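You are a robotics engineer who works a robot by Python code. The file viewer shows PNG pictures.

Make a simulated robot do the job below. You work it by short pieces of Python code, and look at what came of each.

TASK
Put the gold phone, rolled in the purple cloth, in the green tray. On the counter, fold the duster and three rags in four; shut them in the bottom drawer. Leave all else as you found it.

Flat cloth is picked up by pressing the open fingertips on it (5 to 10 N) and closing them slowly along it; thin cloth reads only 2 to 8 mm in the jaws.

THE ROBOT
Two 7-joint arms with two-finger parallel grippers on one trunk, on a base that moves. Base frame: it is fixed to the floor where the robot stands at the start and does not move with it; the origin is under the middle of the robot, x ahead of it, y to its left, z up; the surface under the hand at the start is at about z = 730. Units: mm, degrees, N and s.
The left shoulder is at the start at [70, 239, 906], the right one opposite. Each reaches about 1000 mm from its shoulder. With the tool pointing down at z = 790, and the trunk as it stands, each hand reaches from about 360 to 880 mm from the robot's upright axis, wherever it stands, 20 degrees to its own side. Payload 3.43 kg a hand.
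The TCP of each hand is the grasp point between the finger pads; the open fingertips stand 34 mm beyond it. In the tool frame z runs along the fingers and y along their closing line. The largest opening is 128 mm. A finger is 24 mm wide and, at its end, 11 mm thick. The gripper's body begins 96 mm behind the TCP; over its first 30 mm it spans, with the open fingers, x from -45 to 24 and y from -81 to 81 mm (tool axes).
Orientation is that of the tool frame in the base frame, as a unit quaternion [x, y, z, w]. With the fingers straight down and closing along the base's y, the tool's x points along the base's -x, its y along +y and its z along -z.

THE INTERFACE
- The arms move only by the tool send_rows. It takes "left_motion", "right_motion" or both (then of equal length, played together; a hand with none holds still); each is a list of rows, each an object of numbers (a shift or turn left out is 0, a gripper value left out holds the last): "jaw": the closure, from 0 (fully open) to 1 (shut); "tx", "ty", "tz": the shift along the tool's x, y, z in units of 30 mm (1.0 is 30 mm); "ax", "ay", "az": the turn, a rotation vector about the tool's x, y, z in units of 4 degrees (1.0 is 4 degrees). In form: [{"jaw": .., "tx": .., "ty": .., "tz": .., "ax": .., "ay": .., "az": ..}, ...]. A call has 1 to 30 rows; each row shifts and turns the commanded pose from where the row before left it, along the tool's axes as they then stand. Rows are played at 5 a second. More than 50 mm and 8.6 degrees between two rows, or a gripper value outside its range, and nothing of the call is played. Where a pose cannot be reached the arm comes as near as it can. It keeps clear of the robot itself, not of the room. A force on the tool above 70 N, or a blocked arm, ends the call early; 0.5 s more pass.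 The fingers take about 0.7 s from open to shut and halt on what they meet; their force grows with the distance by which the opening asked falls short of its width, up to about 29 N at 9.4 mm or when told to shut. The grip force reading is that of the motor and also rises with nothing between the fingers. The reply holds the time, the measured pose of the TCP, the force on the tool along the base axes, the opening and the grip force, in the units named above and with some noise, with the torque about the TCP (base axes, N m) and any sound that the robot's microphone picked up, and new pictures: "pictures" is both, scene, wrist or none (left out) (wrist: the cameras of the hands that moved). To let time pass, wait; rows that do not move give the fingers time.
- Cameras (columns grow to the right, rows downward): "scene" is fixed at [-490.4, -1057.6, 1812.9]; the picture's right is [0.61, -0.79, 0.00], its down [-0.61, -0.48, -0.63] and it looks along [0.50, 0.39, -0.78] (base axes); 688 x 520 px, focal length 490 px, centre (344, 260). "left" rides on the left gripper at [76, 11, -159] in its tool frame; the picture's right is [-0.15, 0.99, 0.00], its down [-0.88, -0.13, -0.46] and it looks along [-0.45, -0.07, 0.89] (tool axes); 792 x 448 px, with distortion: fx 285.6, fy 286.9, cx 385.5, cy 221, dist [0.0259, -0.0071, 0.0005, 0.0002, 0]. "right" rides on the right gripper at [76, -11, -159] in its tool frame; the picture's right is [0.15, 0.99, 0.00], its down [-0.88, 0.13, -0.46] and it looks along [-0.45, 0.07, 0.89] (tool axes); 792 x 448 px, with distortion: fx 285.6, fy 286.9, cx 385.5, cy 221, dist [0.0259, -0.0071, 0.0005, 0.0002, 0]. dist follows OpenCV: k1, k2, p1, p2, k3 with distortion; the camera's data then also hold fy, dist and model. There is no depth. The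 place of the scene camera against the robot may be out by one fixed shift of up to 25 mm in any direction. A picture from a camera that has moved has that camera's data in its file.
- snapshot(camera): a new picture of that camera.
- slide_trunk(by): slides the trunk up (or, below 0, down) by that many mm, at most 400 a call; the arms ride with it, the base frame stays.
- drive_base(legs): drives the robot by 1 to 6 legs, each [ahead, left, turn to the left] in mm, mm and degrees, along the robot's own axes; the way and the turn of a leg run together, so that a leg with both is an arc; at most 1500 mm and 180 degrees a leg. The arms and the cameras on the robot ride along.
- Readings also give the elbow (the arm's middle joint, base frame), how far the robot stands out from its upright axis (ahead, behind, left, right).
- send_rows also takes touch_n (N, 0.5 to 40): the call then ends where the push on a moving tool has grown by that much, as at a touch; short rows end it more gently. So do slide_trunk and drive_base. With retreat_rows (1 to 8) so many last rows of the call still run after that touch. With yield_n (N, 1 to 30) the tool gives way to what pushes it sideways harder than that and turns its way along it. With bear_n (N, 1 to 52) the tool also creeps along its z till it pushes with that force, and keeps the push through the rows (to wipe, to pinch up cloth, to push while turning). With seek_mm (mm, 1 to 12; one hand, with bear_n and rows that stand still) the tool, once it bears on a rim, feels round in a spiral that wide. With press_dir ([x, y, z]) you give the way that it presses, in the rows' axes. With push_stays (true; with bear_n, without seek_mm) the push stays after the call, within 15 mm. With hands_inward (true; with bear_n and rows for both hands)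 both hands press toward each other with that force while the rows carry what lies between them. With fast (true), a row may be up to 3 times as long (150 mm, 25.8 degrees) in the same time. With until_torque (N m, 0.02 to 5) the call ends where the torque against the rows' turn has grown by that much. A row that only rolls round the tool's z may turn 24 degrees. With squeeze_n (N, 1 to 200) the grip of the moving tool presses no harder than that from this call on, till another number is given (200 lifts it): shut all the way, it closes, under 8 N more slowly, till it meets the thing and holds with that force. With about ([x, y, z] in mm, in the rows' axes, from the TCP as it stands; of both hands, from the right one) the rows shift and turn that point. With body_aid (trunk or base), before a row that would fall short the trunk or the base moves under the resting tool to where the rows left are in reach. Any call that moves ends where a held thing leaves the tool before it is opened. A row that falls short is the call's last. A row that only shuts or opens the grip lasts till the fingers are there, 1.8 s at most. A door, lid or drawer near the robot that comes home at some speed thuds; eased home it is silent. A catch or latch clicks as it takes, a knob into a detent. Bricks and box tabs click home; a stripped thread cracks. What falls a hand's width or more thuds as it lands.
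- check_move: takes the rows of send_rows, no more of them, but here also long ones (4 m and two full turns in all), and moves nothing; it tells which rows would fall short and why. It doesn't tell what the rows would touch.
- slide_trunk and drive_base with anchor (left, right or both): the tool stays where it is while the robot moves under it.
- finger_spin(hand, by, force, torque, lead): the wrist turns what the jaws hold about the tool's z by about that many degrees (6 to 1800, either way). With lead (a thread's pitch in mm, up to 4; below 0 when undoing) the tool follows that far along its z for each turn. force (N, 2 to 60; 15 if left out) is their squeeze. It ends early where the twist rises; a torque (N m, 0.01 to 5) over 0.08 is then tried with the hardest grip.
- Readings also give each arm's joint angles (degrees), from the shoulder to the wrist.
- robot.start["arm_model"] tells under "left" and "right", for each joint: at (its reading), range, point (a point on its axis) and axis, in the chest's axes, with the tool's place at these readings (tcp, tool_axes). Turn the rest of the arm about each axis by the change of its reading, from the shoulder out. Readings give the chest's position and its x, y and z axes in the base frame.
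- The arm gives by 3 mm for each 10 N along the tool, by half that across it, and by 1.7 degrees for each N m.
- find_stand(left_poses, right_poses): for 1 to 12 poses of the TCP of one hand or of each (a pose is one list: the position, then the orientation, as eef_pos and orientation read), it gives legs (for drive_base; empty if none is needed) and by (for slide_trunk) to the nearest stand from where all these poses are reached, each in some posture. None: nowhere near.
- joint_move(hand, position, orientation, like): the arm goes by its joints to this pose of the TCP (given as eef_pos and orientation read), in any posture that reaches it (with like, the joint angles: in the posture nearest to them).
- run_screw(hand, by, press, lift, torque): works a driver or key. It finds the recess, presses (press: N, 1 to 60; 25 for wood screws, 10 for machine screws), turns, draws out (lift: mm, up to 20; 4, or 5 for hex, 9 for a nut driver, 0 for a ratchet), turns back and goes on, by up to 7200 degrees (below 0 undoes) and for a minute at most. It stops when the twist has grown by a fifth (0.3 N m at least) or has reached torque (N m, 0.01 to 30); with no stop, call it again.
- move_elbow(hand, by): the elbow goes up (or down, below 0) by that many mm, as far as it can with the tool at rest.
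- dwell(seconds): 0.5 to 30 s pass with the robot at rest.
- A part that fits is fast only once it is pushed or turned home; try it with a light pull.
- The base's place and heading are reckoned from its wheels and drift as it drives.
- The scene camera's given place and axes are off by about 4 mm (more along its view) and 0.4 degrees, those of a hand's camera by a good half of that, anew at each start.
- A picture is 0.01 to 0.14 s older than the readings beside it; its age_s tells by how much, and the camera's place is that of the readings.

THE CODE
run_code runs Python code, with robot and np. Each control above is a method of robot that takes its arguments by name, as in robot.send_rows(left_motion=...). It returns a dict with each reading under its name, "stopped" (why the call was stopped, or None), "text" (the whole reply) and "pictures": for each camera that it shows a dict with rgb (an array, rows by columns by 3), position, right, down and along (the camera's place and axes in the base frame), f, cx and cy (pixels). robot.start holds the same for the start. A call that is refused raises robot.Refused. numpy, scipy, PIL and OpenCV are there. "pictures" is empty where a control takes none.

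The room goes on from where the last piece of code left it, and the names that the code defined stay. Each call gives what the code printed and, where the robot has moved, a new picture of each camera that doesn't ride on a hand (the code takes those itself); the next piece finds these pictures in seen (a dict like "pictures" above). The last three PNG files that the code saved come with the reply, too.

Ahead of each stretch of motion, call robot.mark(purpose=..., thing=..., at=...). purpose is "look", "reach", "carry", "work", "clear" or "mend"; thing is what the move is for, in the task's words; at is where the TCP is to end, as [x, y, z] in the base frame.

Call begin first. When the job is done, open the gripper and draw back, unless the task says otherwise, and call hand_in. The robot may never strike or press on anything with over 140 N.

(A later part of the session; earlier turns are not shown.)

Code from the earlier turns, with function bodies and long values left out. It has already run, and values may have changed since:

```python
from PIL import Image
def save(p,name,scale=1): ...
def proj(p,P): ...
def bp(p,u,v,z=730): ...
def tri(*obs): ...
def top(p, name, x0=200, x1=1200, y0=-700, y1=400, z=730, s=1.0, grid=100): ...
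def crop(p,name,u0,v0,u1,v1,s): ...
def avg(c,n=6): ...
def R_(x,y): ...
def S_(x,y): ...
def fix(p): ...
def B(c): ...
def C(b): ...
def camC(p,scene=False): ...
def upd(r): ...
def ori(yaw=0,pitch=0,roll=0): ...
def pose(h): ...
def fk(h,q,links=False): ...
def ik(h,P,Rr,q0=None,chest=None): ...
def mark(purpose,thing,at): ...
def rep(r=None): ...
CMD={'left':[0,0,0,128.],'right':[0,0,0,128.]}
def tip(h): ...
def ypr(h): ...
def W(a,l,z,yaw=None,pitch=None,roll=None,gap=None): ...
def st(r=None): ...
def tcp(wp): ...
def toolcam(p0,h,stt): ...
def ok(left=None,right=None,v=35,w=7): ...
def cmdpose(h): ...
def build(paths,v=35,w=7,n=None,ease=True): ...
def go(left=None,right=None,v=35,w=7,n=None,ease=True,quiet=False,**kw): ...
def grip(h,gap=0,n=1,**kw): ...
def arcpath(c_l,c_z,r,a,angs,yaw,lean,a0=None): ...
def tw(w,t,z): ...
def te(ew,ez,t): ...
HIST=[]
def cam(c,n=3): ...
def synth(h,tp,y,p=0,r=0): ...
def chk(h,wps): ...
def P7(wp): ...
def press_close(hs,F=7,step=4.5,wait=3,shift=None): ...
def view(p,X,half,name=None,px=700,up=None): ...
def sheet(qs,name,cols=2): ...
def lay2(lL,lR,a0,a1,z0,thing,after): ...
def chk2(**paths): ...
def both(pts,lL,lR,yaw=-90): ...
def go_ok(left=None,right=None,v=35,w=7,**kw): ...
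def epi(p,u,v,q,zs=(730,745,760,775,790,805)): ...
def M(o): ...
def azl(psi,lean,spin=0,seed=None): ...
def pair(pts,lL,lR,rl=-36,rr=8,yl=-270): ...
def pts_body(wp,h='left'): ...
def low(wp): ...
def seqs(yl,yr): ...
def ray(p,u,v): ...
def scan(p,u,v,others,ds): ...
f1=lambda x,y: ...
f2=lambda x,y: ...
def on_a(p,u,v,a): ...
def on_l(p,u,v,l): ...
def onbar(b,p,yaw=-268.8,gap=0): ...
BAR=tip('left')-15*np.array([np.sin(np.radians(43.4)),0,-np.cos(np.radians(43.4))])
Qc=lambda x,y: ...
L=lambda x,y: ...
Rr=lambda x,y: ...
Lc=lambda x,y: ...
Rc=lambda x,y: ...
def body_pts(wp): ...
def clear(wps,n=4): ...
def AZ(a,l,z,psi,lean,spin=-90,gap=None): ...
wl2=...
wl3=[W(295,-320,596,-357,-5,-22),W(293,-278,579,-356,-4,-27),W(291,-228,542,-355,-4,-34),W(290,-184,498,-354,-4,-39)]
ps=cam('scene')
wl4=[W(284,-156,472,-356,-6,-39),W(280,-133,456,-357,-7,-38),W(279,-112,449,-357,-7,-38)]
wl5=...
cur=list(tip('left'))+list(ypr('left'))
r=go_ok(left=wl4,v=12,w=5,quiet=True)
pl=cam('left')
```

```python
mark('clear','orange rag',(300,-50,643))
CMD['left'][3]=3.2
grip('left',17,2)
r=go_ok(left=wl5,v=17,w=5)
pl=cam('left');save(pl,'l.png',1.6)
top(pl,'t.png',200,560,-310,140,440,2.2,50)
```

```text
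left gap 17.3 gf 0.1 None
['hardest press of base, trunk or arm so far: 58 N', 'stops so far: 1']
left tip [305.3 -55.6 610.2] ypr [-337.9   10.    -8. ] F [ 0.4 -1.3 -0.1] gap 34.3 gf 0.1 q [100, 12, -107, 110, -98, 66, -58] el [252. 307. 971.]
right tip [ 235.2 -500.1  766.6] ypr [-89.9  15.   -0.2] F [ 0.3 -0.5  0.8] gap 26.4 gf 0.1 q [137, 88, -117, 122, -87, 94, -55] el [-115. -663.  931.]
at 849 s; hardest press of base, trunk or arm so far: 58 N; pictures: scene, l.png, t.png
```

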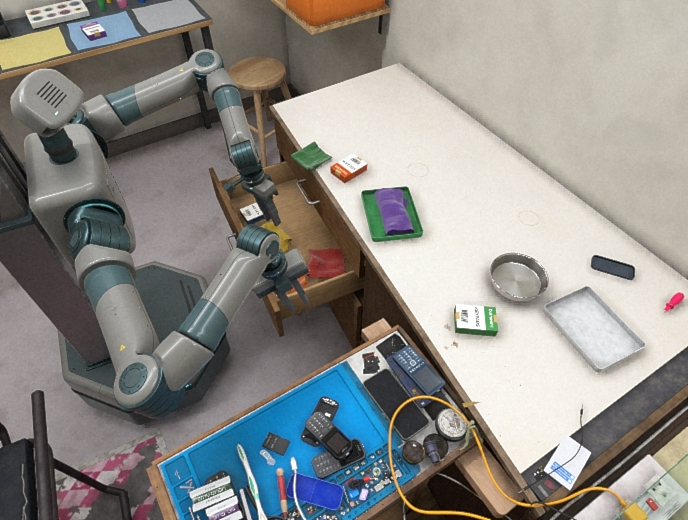

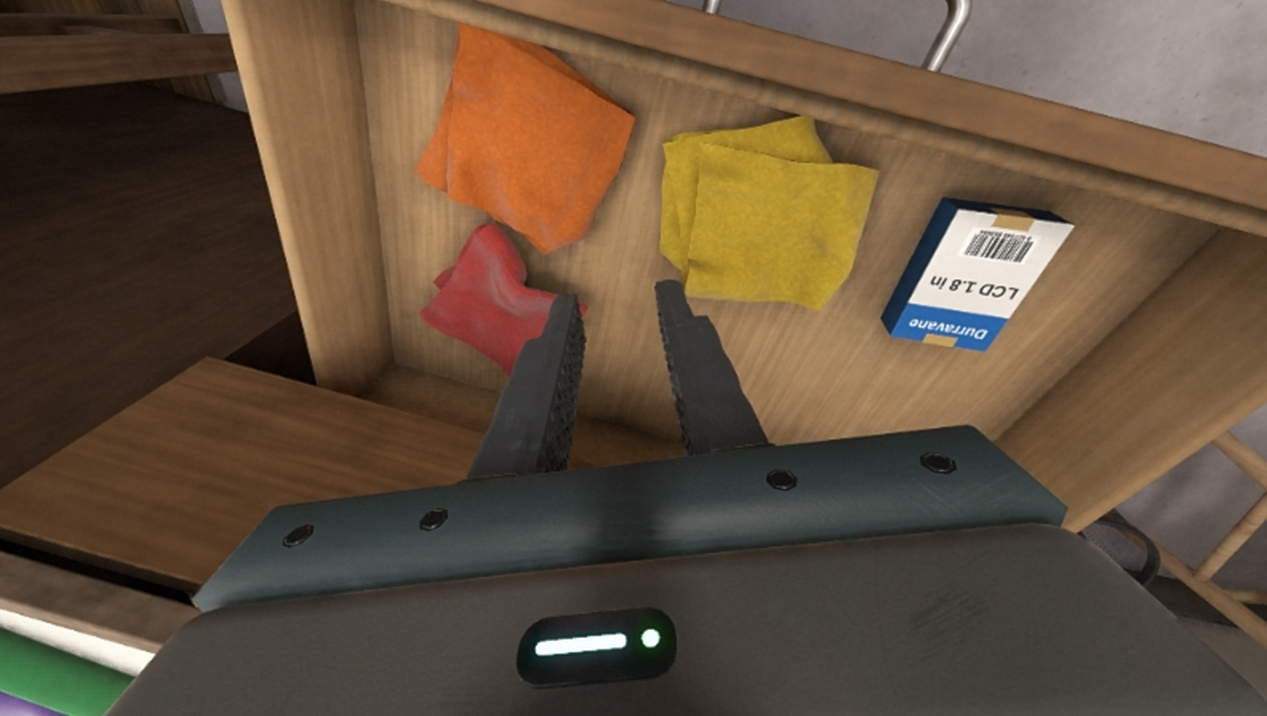

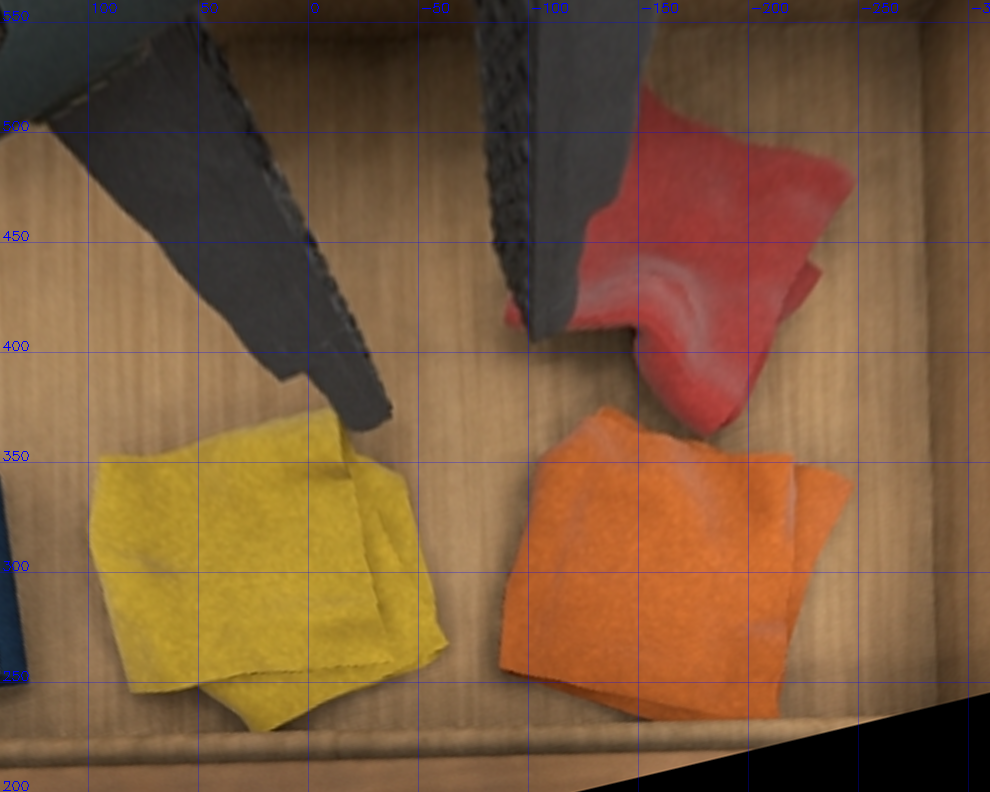

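```python
mark('reach','green rag',(440,35,758))
wl=[W(315,-30,680,-312,20,-2,46),W(340,5,735,-280,38,6,58),AZ(388,22,750,13,56,-270,64)]
print(np.round(np.array(wl[-1],float),1))
cur=list(tip('left'))+list(ypr('left'));print(clear([cur]+wl))
r=go_ok(left=wl,v=28,w=7)
pl=cam('left');save(pl,'l.png',1.6)
a=view(pl,[465,40,735],85,'v.png',900)
```

```text
[ 388.    22.   750.  -247.6   53.9   18.4   64. ]
{}
['hardest press of base, trunk or arm so far: 58 N', 'stops so far: 1']
left tip [388.3  22.5 750.8] ypr [-247.4   53.8   18.6] F [-0.1  0.2 -0.2] gap 62.3 gf 0.1 q [111, 7, -111, 123, -127, 99, 40] el [ 237.  272. 1048.]
right tip [ 235.1 -500.1  766.6] ypr [-89.9  15.   -0.2] F [ 0.1 -0.6  0.7] gap 26.4 gf 0.2 q [137, 88, -117, 122, -87, 94, -55] el [-115. -663.  931.]
at 853 s; hardest press of base, trunk or arm so far: 58 N; pictures: scene, l.png, v.png
```

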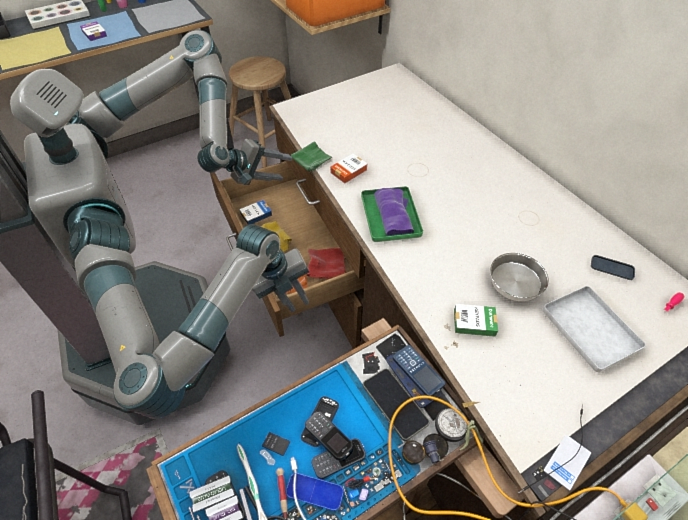

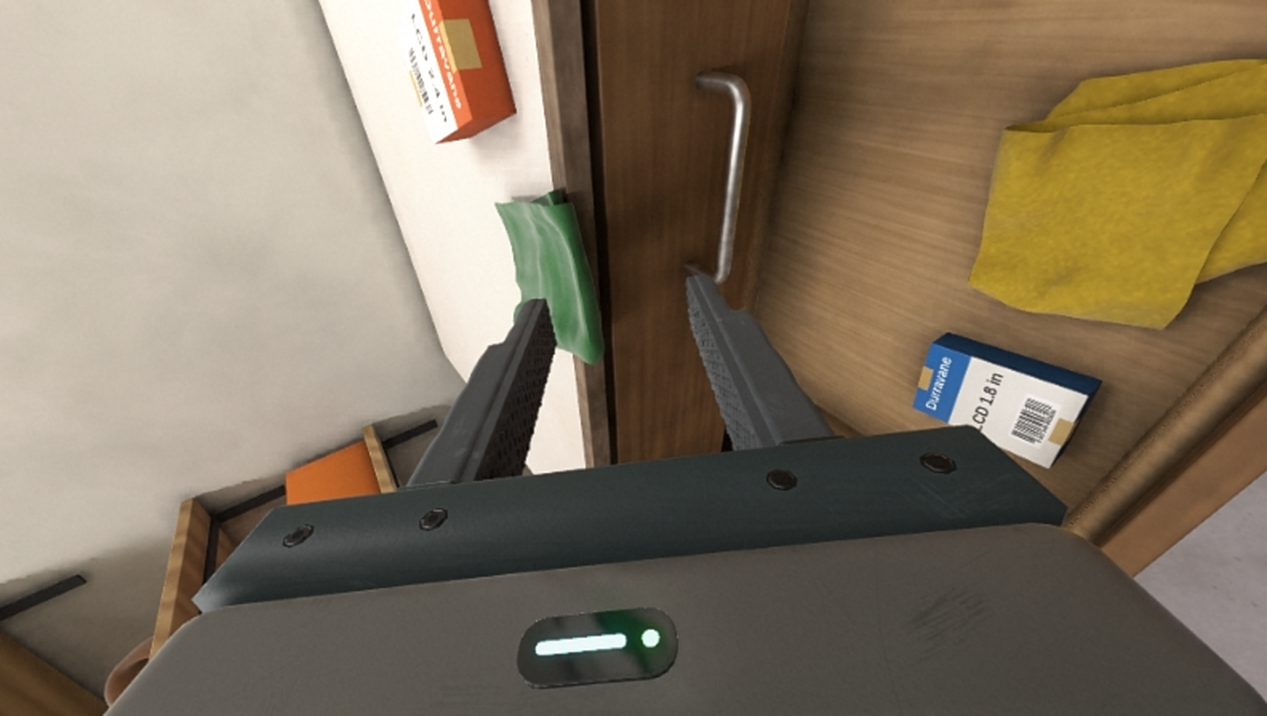

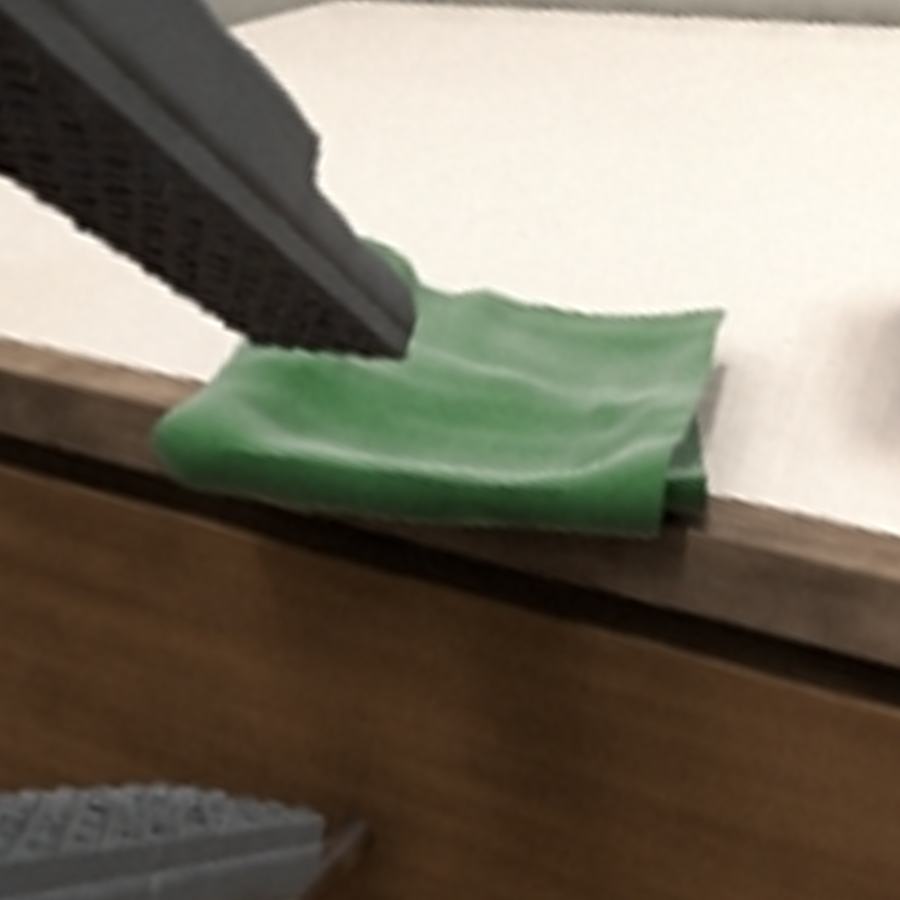

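```python
wl=[AZ(420,32,740,13,56,-270,58),AZ(448,39,738.8,13,56,-270,54),AZ(466,43,738.8,13,56,-270,50),AZ(467,43,738.8,13,56,-270,24),AZ(467,43,738.8,13,56,-270,0)]
r=go_ok(left=wl[:3],v=14,w=5,quiet=True)
r=go(left=wl[3:],n=5,quiet=True)
r=grip('left',0,1)
st()
pl=cam('left');crop(pl,'l.png',270,80,490,300,4)
wl1=[AZ(455,42,778,13,43,-270),AZ(425,36,820,12,26,-270),W(380,22,835,-268,12,4)]
wl2=[W(360,0,770,-305,14,0),W(368,-22,670,-342,18,-5),W(384,-36,592,-355,20,-10),W(412,-42,548,-355,21,-15)]
wl3=[W(421,-32,521,-355,21,-20),W(423,10,497,-355,20,-28),W(424,60,473,-354,18,-35)]
wl4=[W(424,98,457,-353,16,-38),W(424,120,450,-352,15,-39)]
wl5=[W(420,130,458,-352,15,-34,19),W(416,141,471,-352,15,-28,20),W(408,148,495,-352,15,-20,24),W(385,155,555,-348,16,-12,30),W(345,165,625,-340,16,-6,36)]
print(clear(wl1+wl2));print(clear(wl2[-1:]+wl3+wl4+wl5));print(chk2(left=wl1+wl2+wl3+wl4+wl5))
```

```text
['hardest press of base, trunk or arm so far: 58 N', 'stops so far: 1']
['hardest press of base, trunk or arm so far: 58 N', 'stops so far: 1']
left gap 3.2 gf 28.0 None
left tip [466.5  42.6 739.2] ypr [-247.5   54.1   18.3] F [ 0.3 -0.1 -0.3] gap 3.2 gf 28.0 q [109, 11, -115, 113, -132, 89, 31] el [ 237.  302. 1033.]
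right tip [ 235.2 -500.1  766.6] ypr [-89.9  15.   -0.2] F [ 0.  -0.5  0.9] gap 26.4 gf 0.0 q [137, 88, -117, 122, -87, 94, -55] el [-115. -663.  930.]
{'topfront': (52, np.float64(6.0)), 'counter': (46, np.float64(6.0)), 'handle': (31, np.float64(6.0))}
{'panel': (58, np.float64(5.0)), 'frontwall': (51, np.float64(5.0)), 'lwall': (0, np.float64(5.0)), 'topfront': (23, np.float64(5.0)), 'counter': (45, np.float64(7.33)), 'handle': (0, np.float64(3.0)), 'box': (42, np.float64(4.0))}
every row is in reach
at 856 s; hardest press of base, trunk or arm so far: 58 N; pictures: scene, l.png
```

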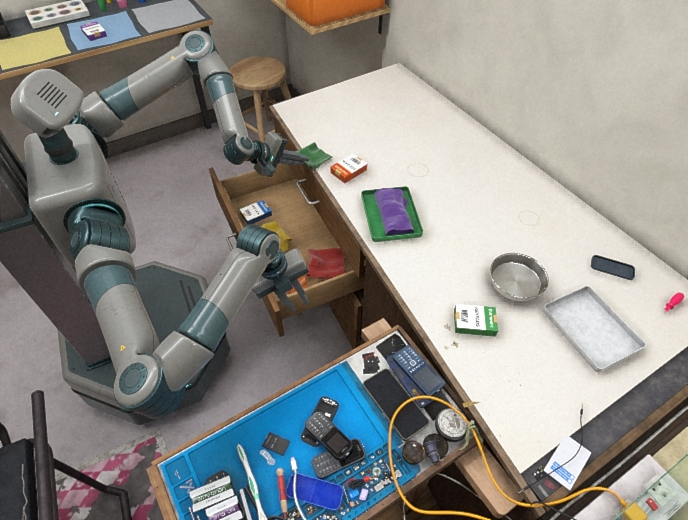

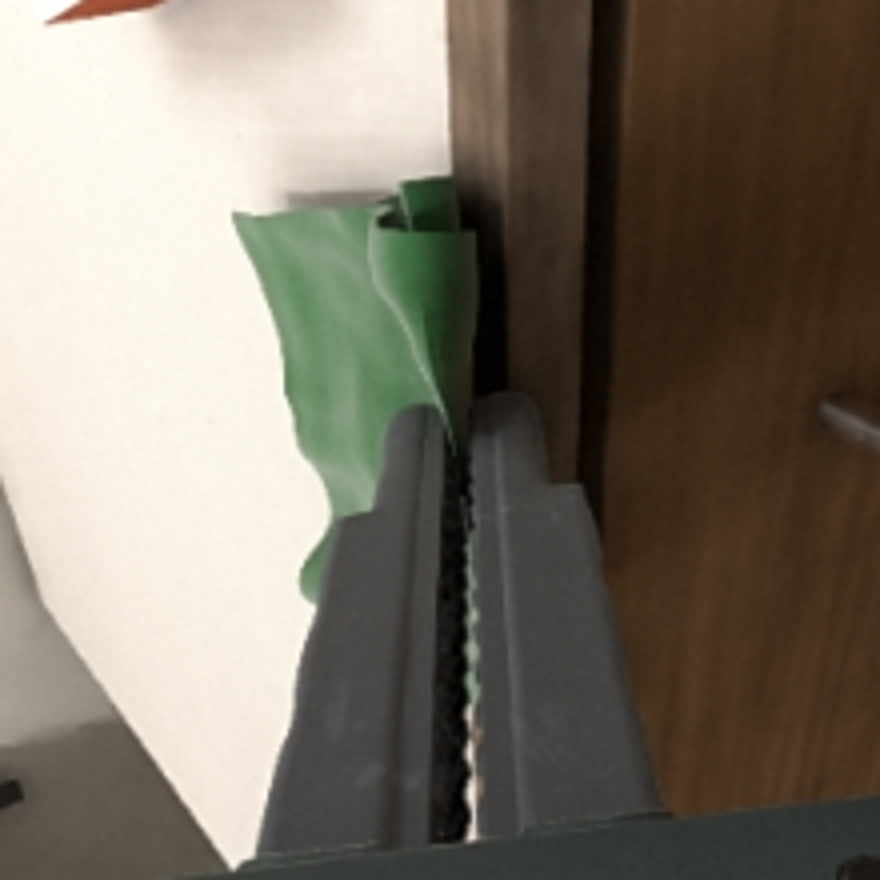

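```python
wl2=[W(360,0,770,-305,14,0),W(368,-22,670,-342,19,-5),W(384,-40,592,-355,23,-10),W(410,-48,548,-355,26,-15)]
wl3=[W(418,-42,521,-355,27,-20),W(420,-4,497,-354,27,-27),W(420,42,474,-353,26,-33)]
wl4=[W(420,76,459,-351,22,-35),W(420,98,451,-349,19,-36)]
wl5=[W(415,107,459,-349,19,-32,19),W(410,117,472,-349,19,-27,20),W(402,124,496,-349,19,-20,24),W(380,135,555,-347,19,-12,30),W(345,150,625,-342,17,-6,36)]
print(clear(wl1+wl2));print(clear(wl2[-1:]+wl3+wl4+wl5));print(chk2(left=wl1+wl2+wl3+wl4+wl5))
```

```text
{'topfront': (56, np.float64(6.0)), 'counter': (57, np.float64(0.0)), 'handle': (38, np.float64(6.0))}
{'panel': (31, np.float64(3.0)), 'frontwall': (31, np.float64(3.33)), 'lwall': (17, np.float64(5.0)), 'topfront': (33, np.float64(5.0)), 'counter': (59, np.float64(8.67)), 'handle': (12, np.float64(3.67)), 'box': (34, np.float64(4.67))}
every row is in reach
at 856 s; hardest press of base, trunk or arm so far: 58 N; pictures: scene
```

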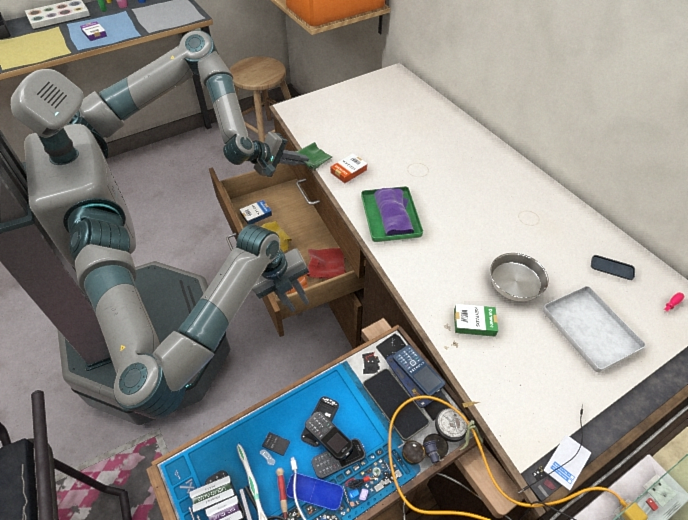

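```python
wl4=[W(418,76,459,-351,24,-35),W(419,98,451.5,-349,21,-36)]
wl5=[W(414,107,459,-349,21,-32,19),W(409,117,472,-349,20,-27,20),W(401,124,496,-349,20,-20,24),W(380,135,555,-347,19,-12,30),W(345,150,625,-342,17,-6,36)]
print(clear(wl2[-1:]+wl3+wl4+wl5))
mark('carry','green rag',(407,117,477))
r=go_ok(left=wl1,v=20,w=6,quiet=True)
r=go_ok(left=wl2,v=24,w=6)
pl=cam('left');ps=cam('scene')
save(pl,'l.png',1.6);q=view(ps,[410,-30,490],170,'v.png',800)
```

```text
{'panel': (28, np.float64(4.0)), 'frontwall': (24, np.float64(4.0)), 'lwall': (17, np.float64(5.0)), 'topfront': (39, np.float64(5.0)), 'counter': (60, np.float64(8.67)), 'handle': (17, np.float64(3.67)), 'box': (32, np.float64(5.0))}
['hardest press of base, trunk or arm so far: 58 N', 'stops so far: 1']
['hardest press of base, trunk or arm so far: 58 N', 'stops so far: 1']
left tip [410.  -47.  547.6] ypr [-354.9   26.   -14.9] F [ 0.9 -0.5  0.3] gap 3.2 gf 28.2 q [88, 16, -107, 105, -126, 61, -71] el [250. 337. 885.]
right tip [ 235.  -500.2  766.6] ypr [-89.9  15.   -0.2] F [ 0.2 -0.4  0.8] gap 26.4 gf 0.1 q [137, 88, -117, 122, -87, 94, -55] el [-116. -664.  931.]
at 864 s; hardest press of base, trunk or arm so far: 58 N; pictures: scene, l.png, v.png
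```

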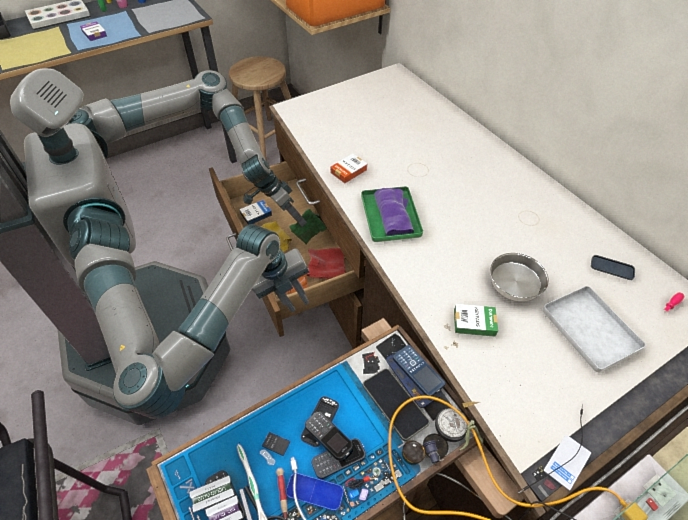

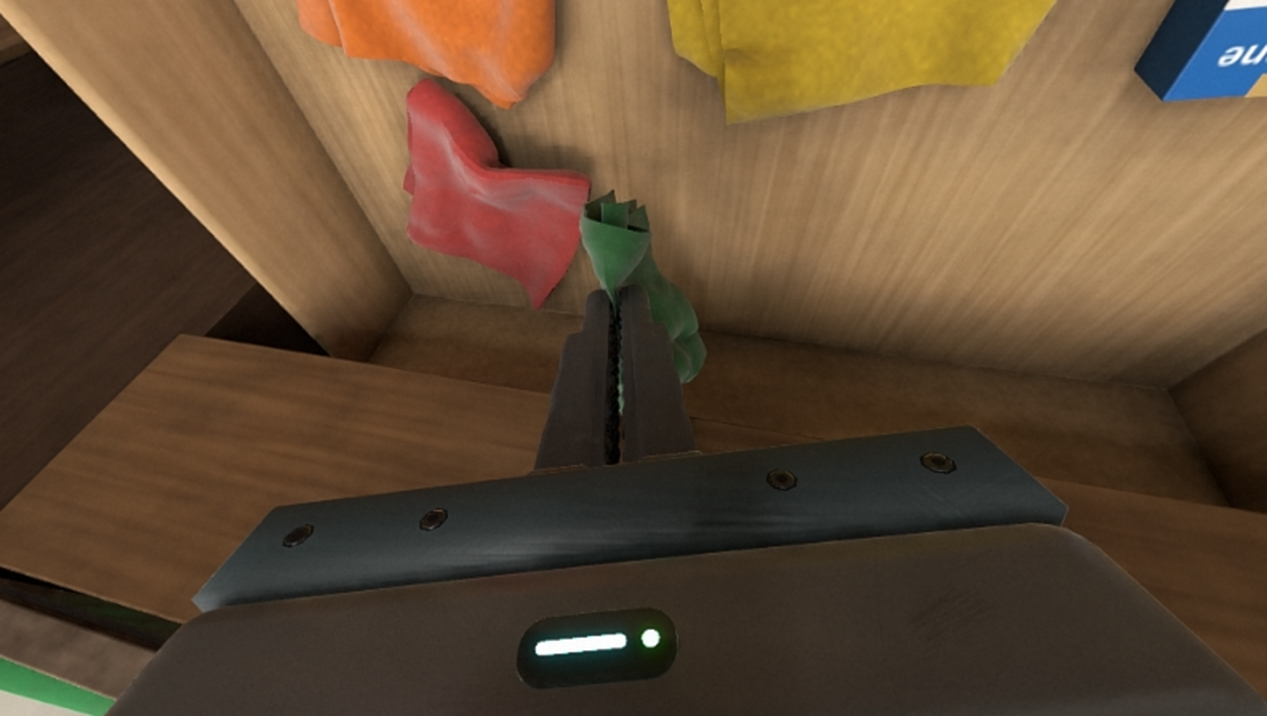

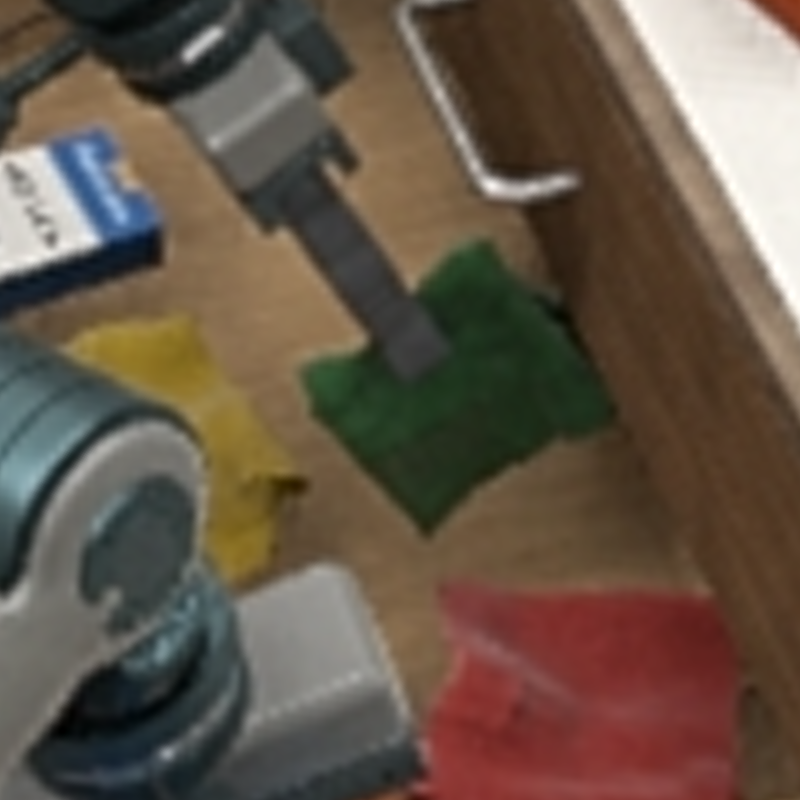

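```python
wl3=[W(418,-44,523,-355,26,-22),W(419,-6,500,-354,26,-29),W(419,42,478,-353,26,-34)]
print(clear(wl2[-1:]+wl3+wl4+wl5))
r=go_ok(left=wl3,v=13,w=4)
pl=cam('left');ps=cam('scene')
save(pl,'l.png',1.6);q=view(ps,[430,20,450],150,'v.png',800)
```

```text
{'panel': (28, np.float64(4.0)), 'frontwall': (24, np.float64(4.0)), 'lwall': (17, np.float64(5.0)), 'topfront': (39, np.float64(5.0)), 'counter': (58, np.float64(0.67)), 'handle': (18, np.float64(3.67)), 'box': (32, np.float64(5.0))}
['hardest press of base, trunk or arm so far: 58 N', 'stops so far: 1']
left tip [419.4  42.3 478.2] ypr [-353.3   26.   -34.1] F [ 1.6 -1.7  0.7] gap 3.2 gf 28.0 q [75, 36, -106, 105, -139, 34, -72] el [181. 470. 805.]
right tip [ 235.1 -500.1  766.6] ypr [-89.9  15.   -0.2] F [-0.  -0.2  0.8] gap 26.4 gf 0.1 q [137, 88, -117, 122, -87, 94, -55] el [-116. -664.  931.]
at 867 s; hardest press of base, trunk or arm so far: 58 N; pictures: scene, l.png, v.png
```

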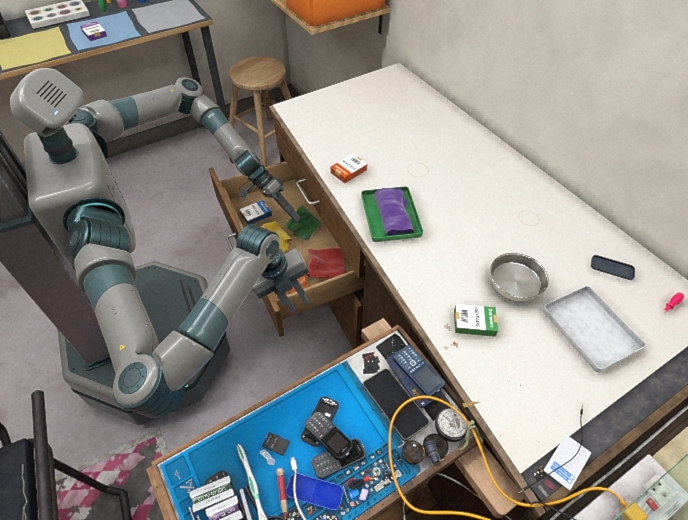

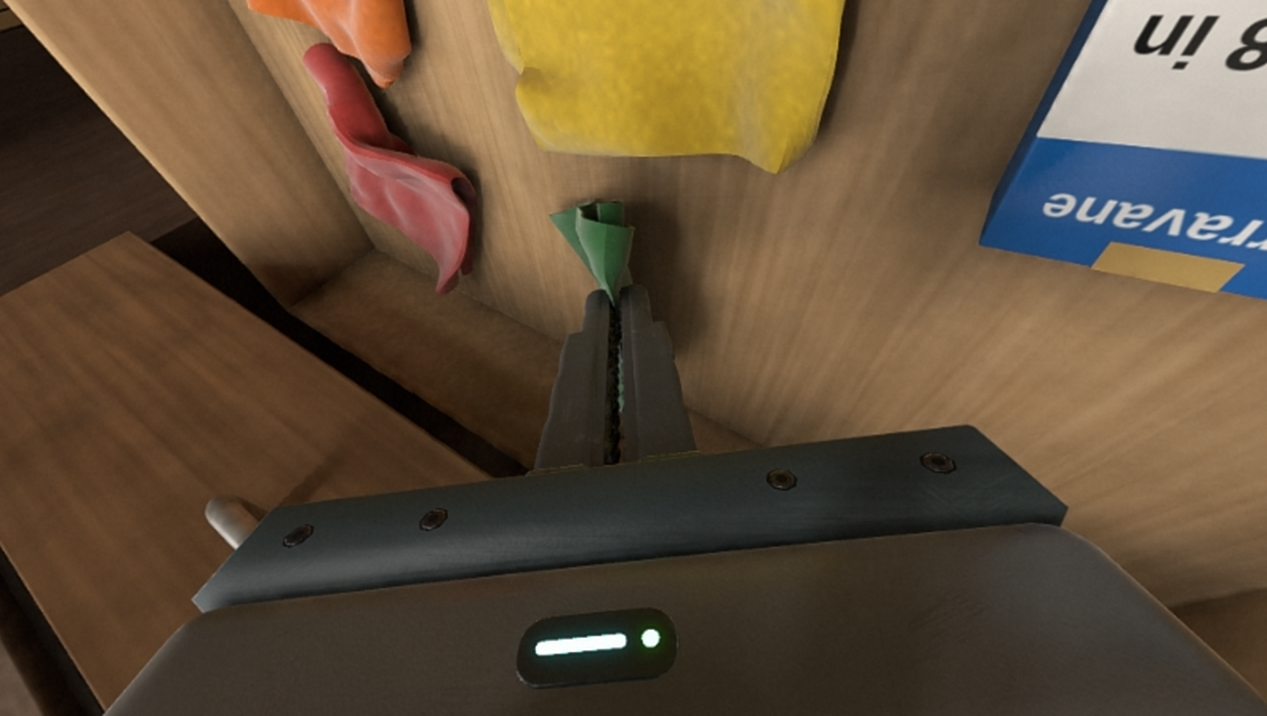

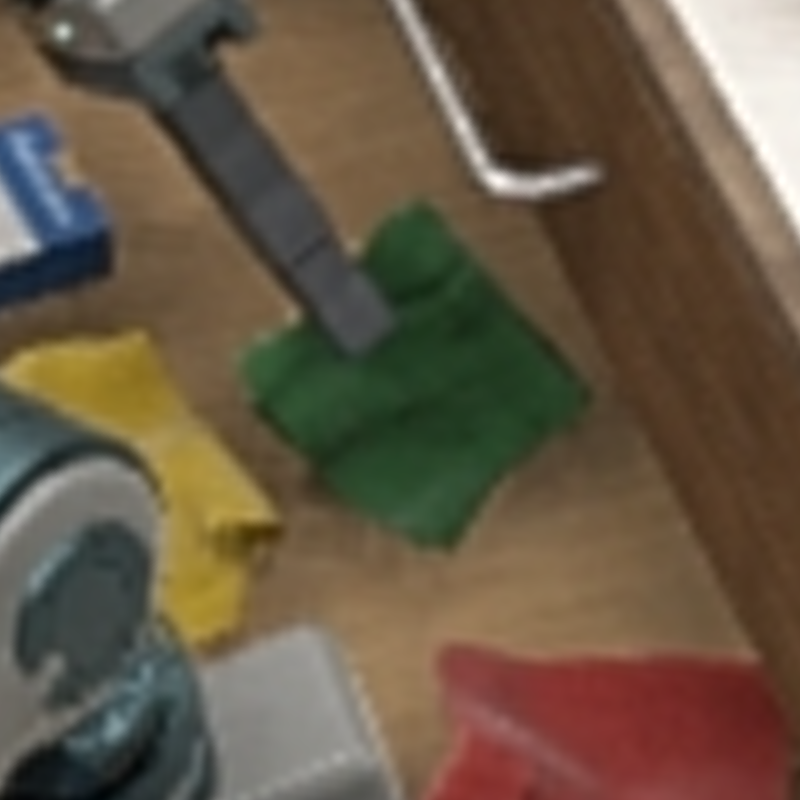

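```python
r=go_ok(left=wl4,v=10,w=4,quiet=True)
print(tip('left'),r['left_contact_force'])
mark('clear','green rag',(335,154,657))
CMD['left'][3]=3.2
grip('left',17,2)
r=go_ok(left=wl5,v=17,w=5)
pl=cam('left');save(pl,'l.png',1.6)
top(pl,'t.png',200,570,-310,310,440,2,50)
ps=cam('scene');q=view(ps,[380,-40,450],260,'v.png',900)
```

```text
['hardest press of base, trunk or arm so far: 58 N', 'stops so far: 1']
[418.7  97.9 451.6] [0.2, -2.0, 1.0]
left gap 17.3 gf 0.1 None
['hardest press of base, trunk or arm so far: 58 N', 'stops so far: 1']
left tip [345.5 150.4 624.9] ypr [-342.    16.8   -6.4] F [ 0.7 -0.5 -0.1] gap 35.4 gf 0.0 q [109, 37, -118, 122, -103, 60, -74] el [ 174.  482. 1005.]
right tip [ 235.2 -500.   766.6] ypr [-89.9  15.   -0.2] F [ 0.1 -0.6  0.9] gap 26.4 gf 0.0 q [138, 88, -117, 122, -86, 94, -55] el [-115. -663.  929.]
at 873 s; hardest press of base, trunk or arm so far: 58 N; pictures: scene, l.png, t.png, v.png
```

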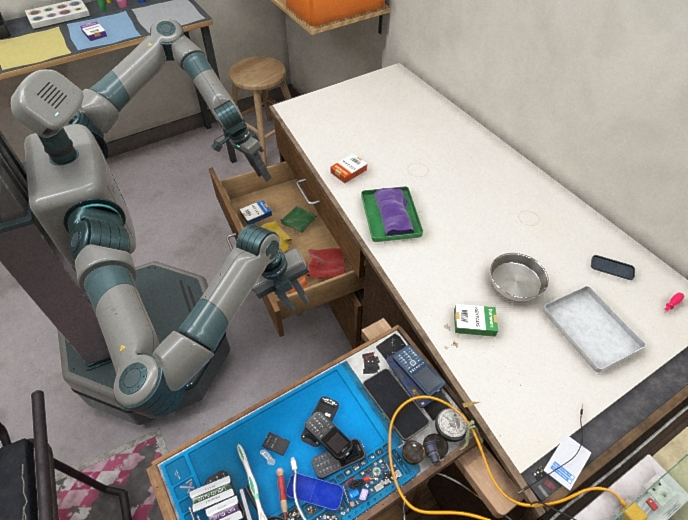

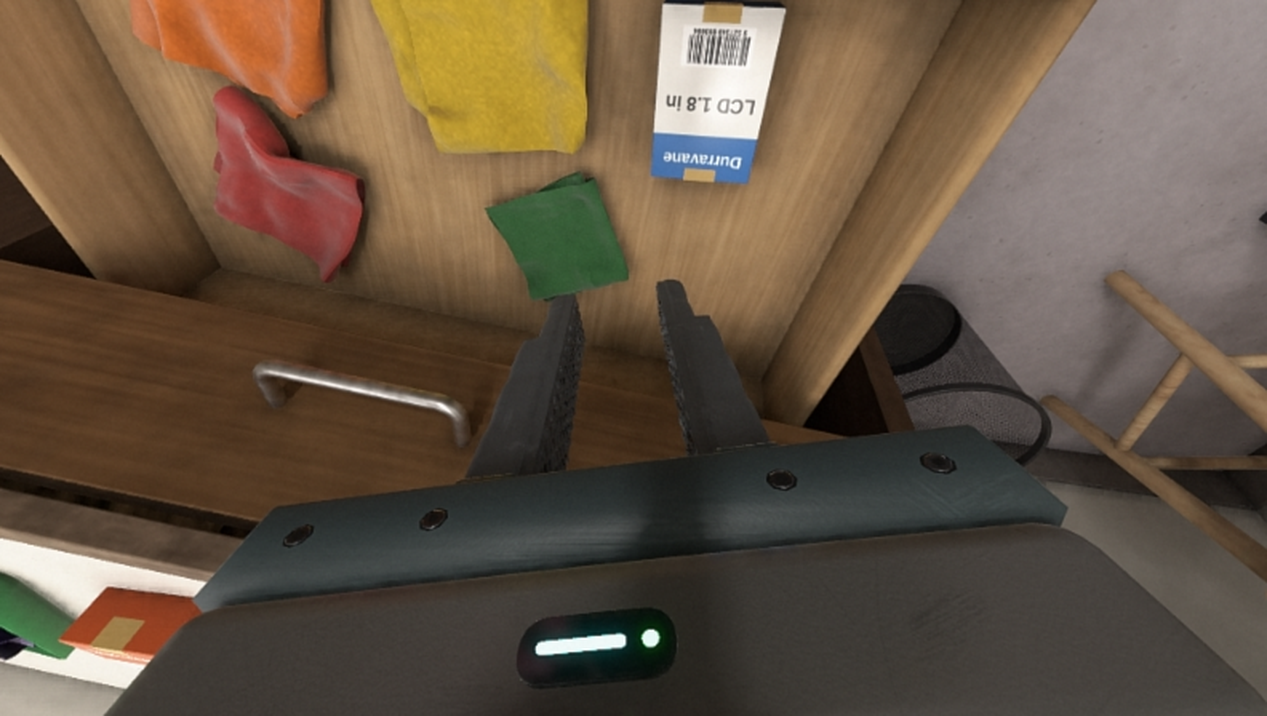

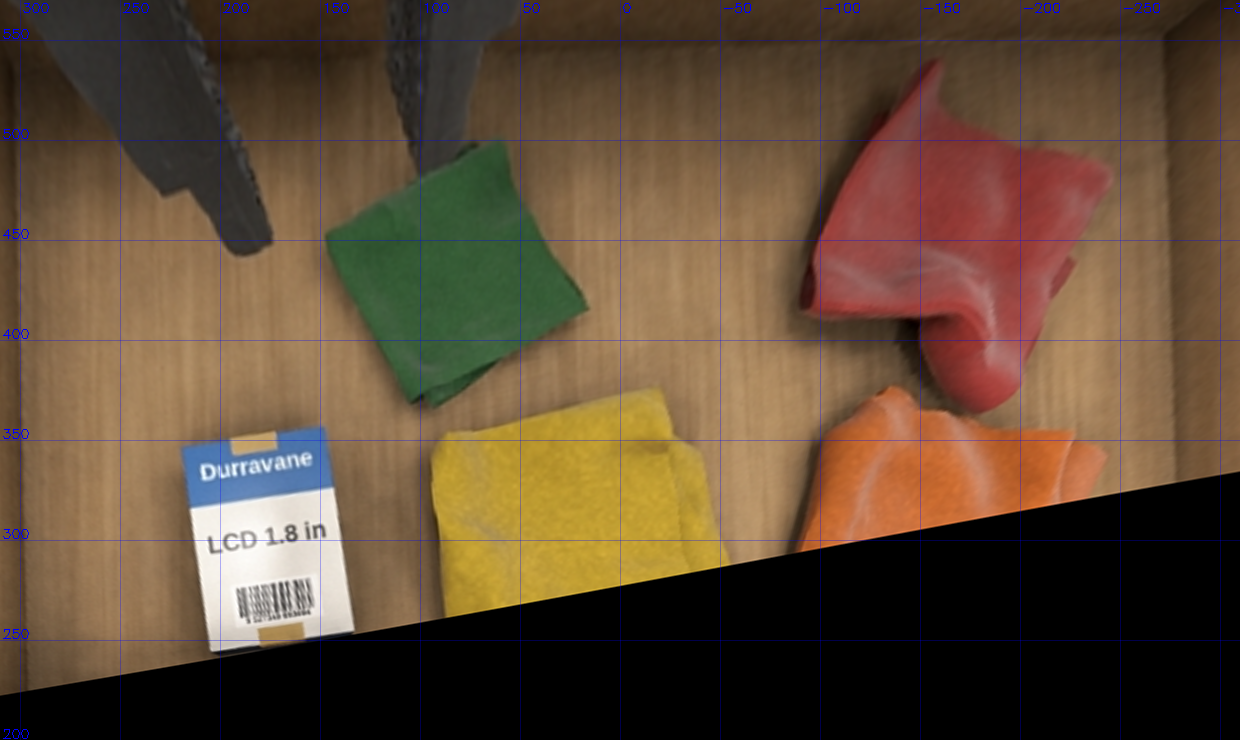

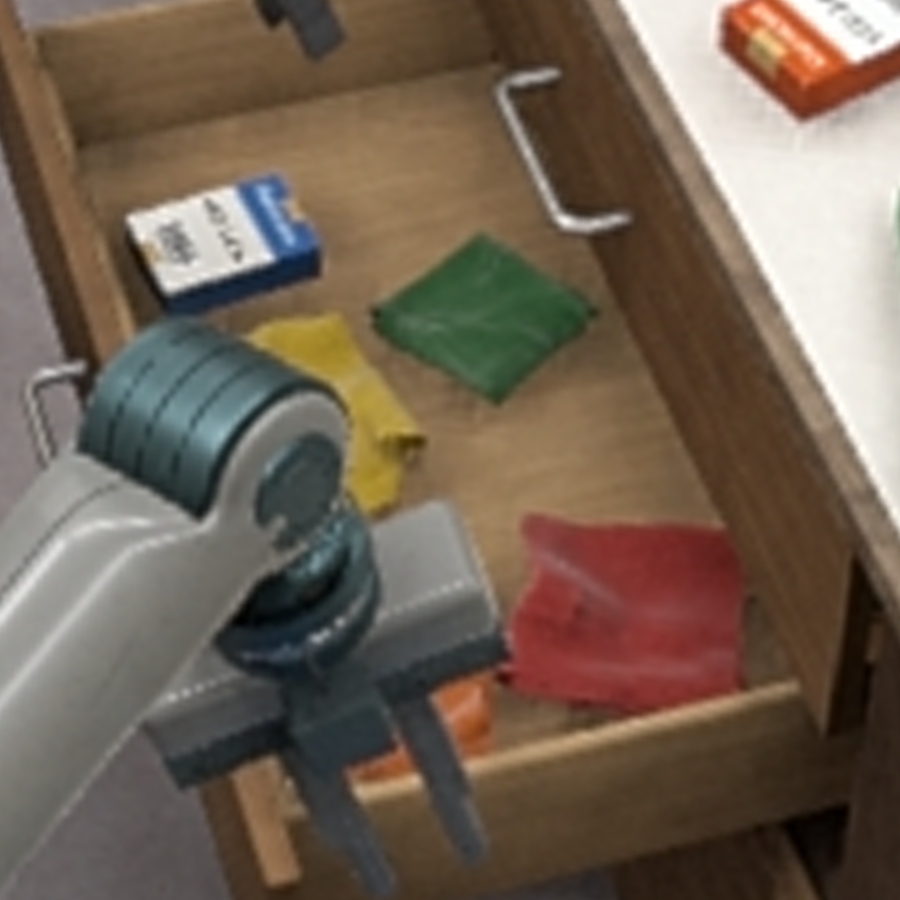

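```python
c=[]
X=np.array([430,-170,445.])
for i,h in enumerate(HIST):
    if i<290 or h['name']=='scene': continue
    uv=proj(h,X);d=np.linalg.norm(X-h['position'])
    if 20<uv[0]<770 and 10<uv[1]<300 and d<520: c.append(i)
print([(i,HIST[i]['name'],np.round(HIST[i]['position']).tolist()) for i in c])
sel=c[-8:]
VW=[view(HIST[i],X,100,None,480) for i in sel]
ims=[v['rgb'] for v in VW]
ims=[np.clip(255*(i/255.)**0.7,0,255).astype(np.uint8) for i in ims]
while len(ims)<8: ims.append(np.zeros_like(ims[0]))
Image.fromarray(np.vstack([np.hstack(ims[:4]),np.hstack(ims[4:])])).save('v.png');print(sel)
```

```text
[(291, 'right', [370.0, 9.0, 613.0]), (293, 'right', [316.0, -65.0, 605.0]), (295, 'right', [278.0, -112.0, 824.0]), (301, 'left', [238.0, -269.0, 809.0]), (306, 'left', [197.0, -50.0, 788.0]), (309, 'left', [256.0, -8.0, 681.0]), (311, 'left', [265.0, 122.0, 592.0]), (313, 'left', [217.0, 154.0, 788.0])]
[291, 293, 295, 301, 306, 309, 311, 313]
at 873 s; hardest press of base, trunk or arm so far: 58 N; pictures: v.png
```

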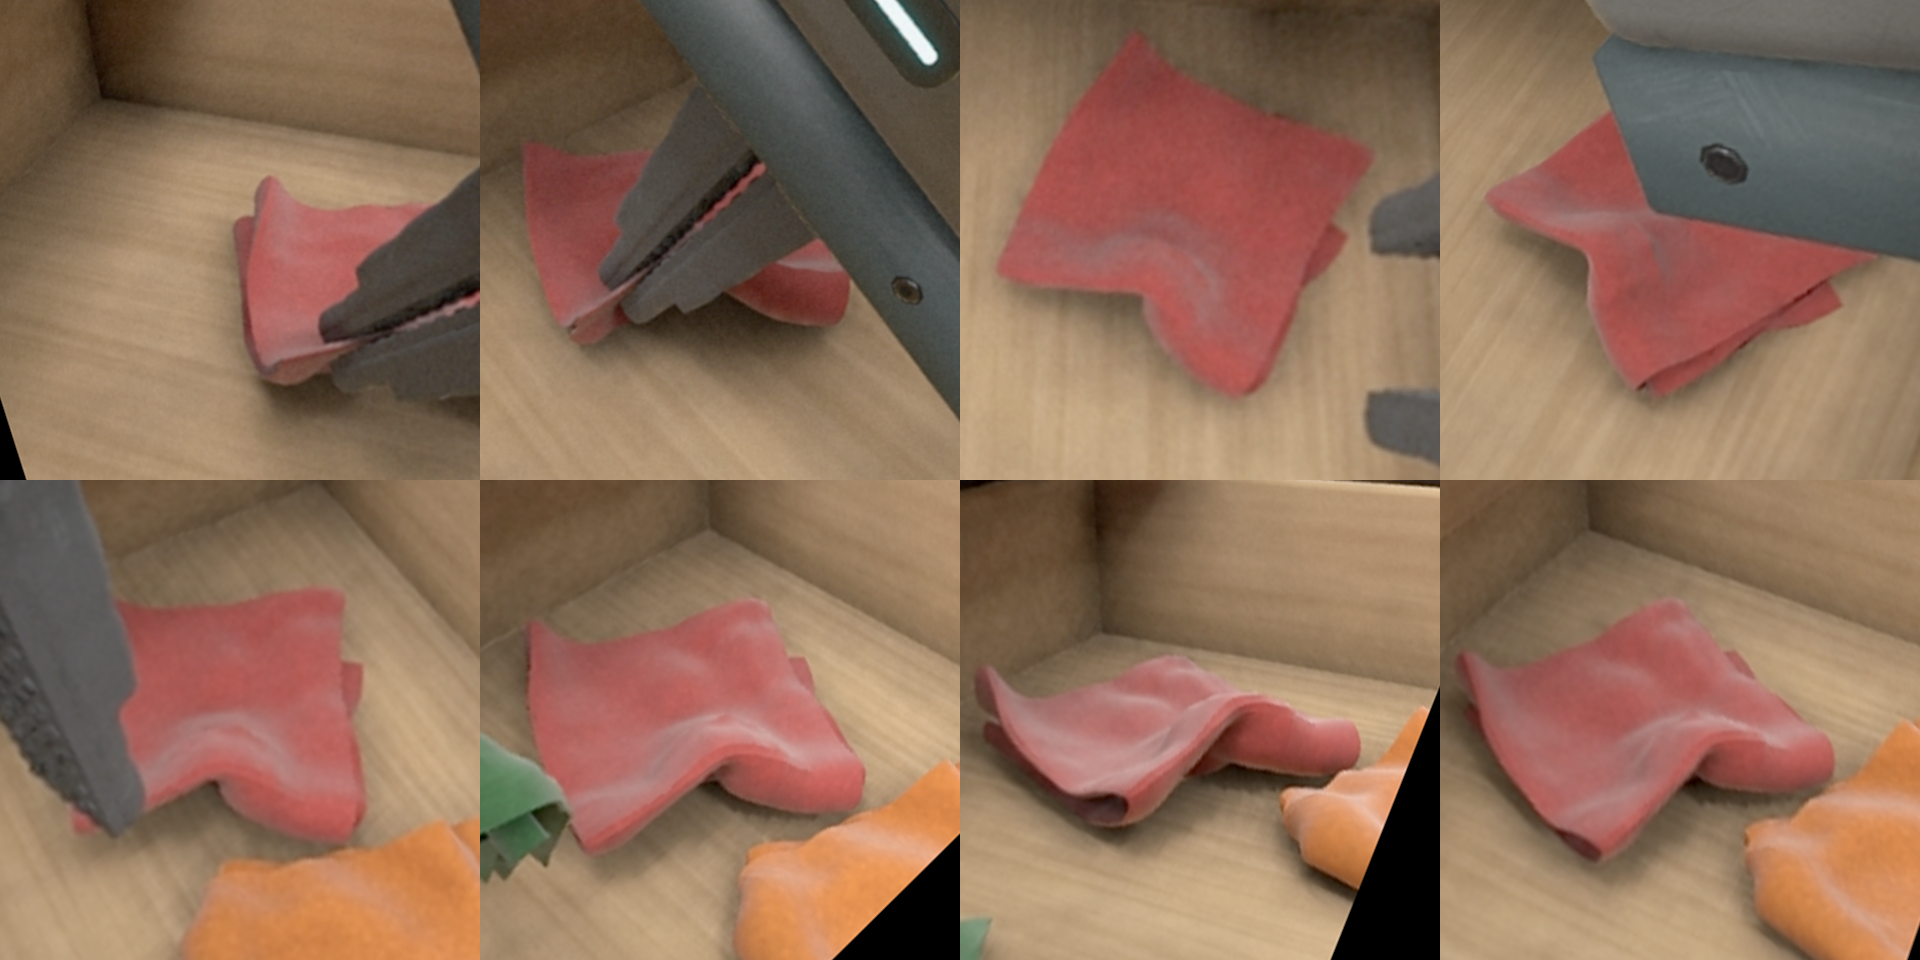

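```python
wl=[W(270,95,650,-315,12,-3,30),W(188,25,625,-280,6,0,26),W(148,4,560,-269,12,0,24),W(145,4,505,-268.7,28,0,24)]
wg=[onbar(BAR,38,-268.7,24)]
cur=list(tip('left'))+list(ypr('left'));print(clear([cur]+wl+wg))
END=np.array([442.3,10,475.6])
push=[onbar(BAR+(END-BAR)*f,p,-269,0) for f,p in((0.25,43),(0.55,49),(0.9,50),(1.0,50))]
print(chk2(left=wl+wg+push))
mark('reach','bottom drawer handle',(150,4,490))
r=go_ok(left=wl+wg,v=24,w=6)
pl=cam('left');save(pl,'l.png',1.6)
```

```text
{'panel': (14, np.float64(5.0)), 'frontwall': (26, np.float64(5.0))}
every row is in reach
['hardest press of base, trunk or arm so far: 58 N', 'stops so far: 1']
left tip [170.2   4.5 463.5] ypr [-269.    37.9    0.2] F [ 0.4 -0.3  0.2] gap 23.3 gf 0.0 q [86, -9, -136, 134, -144, 97, 68] el [250. 158. 851.]
right tip [ 235.1 -500.1  766.6] ypr [-89.9  15.   -0.2] F [ 0.4 -0.7  0.9] gap 26.4 gf 0.1 q [138, 88, -117, 122, -87, 94, -55] el [-115. -663.  931.]
at 879 s; hardest press of base, trunk or arm so far: 58 N; pictures: scene, l.png
```

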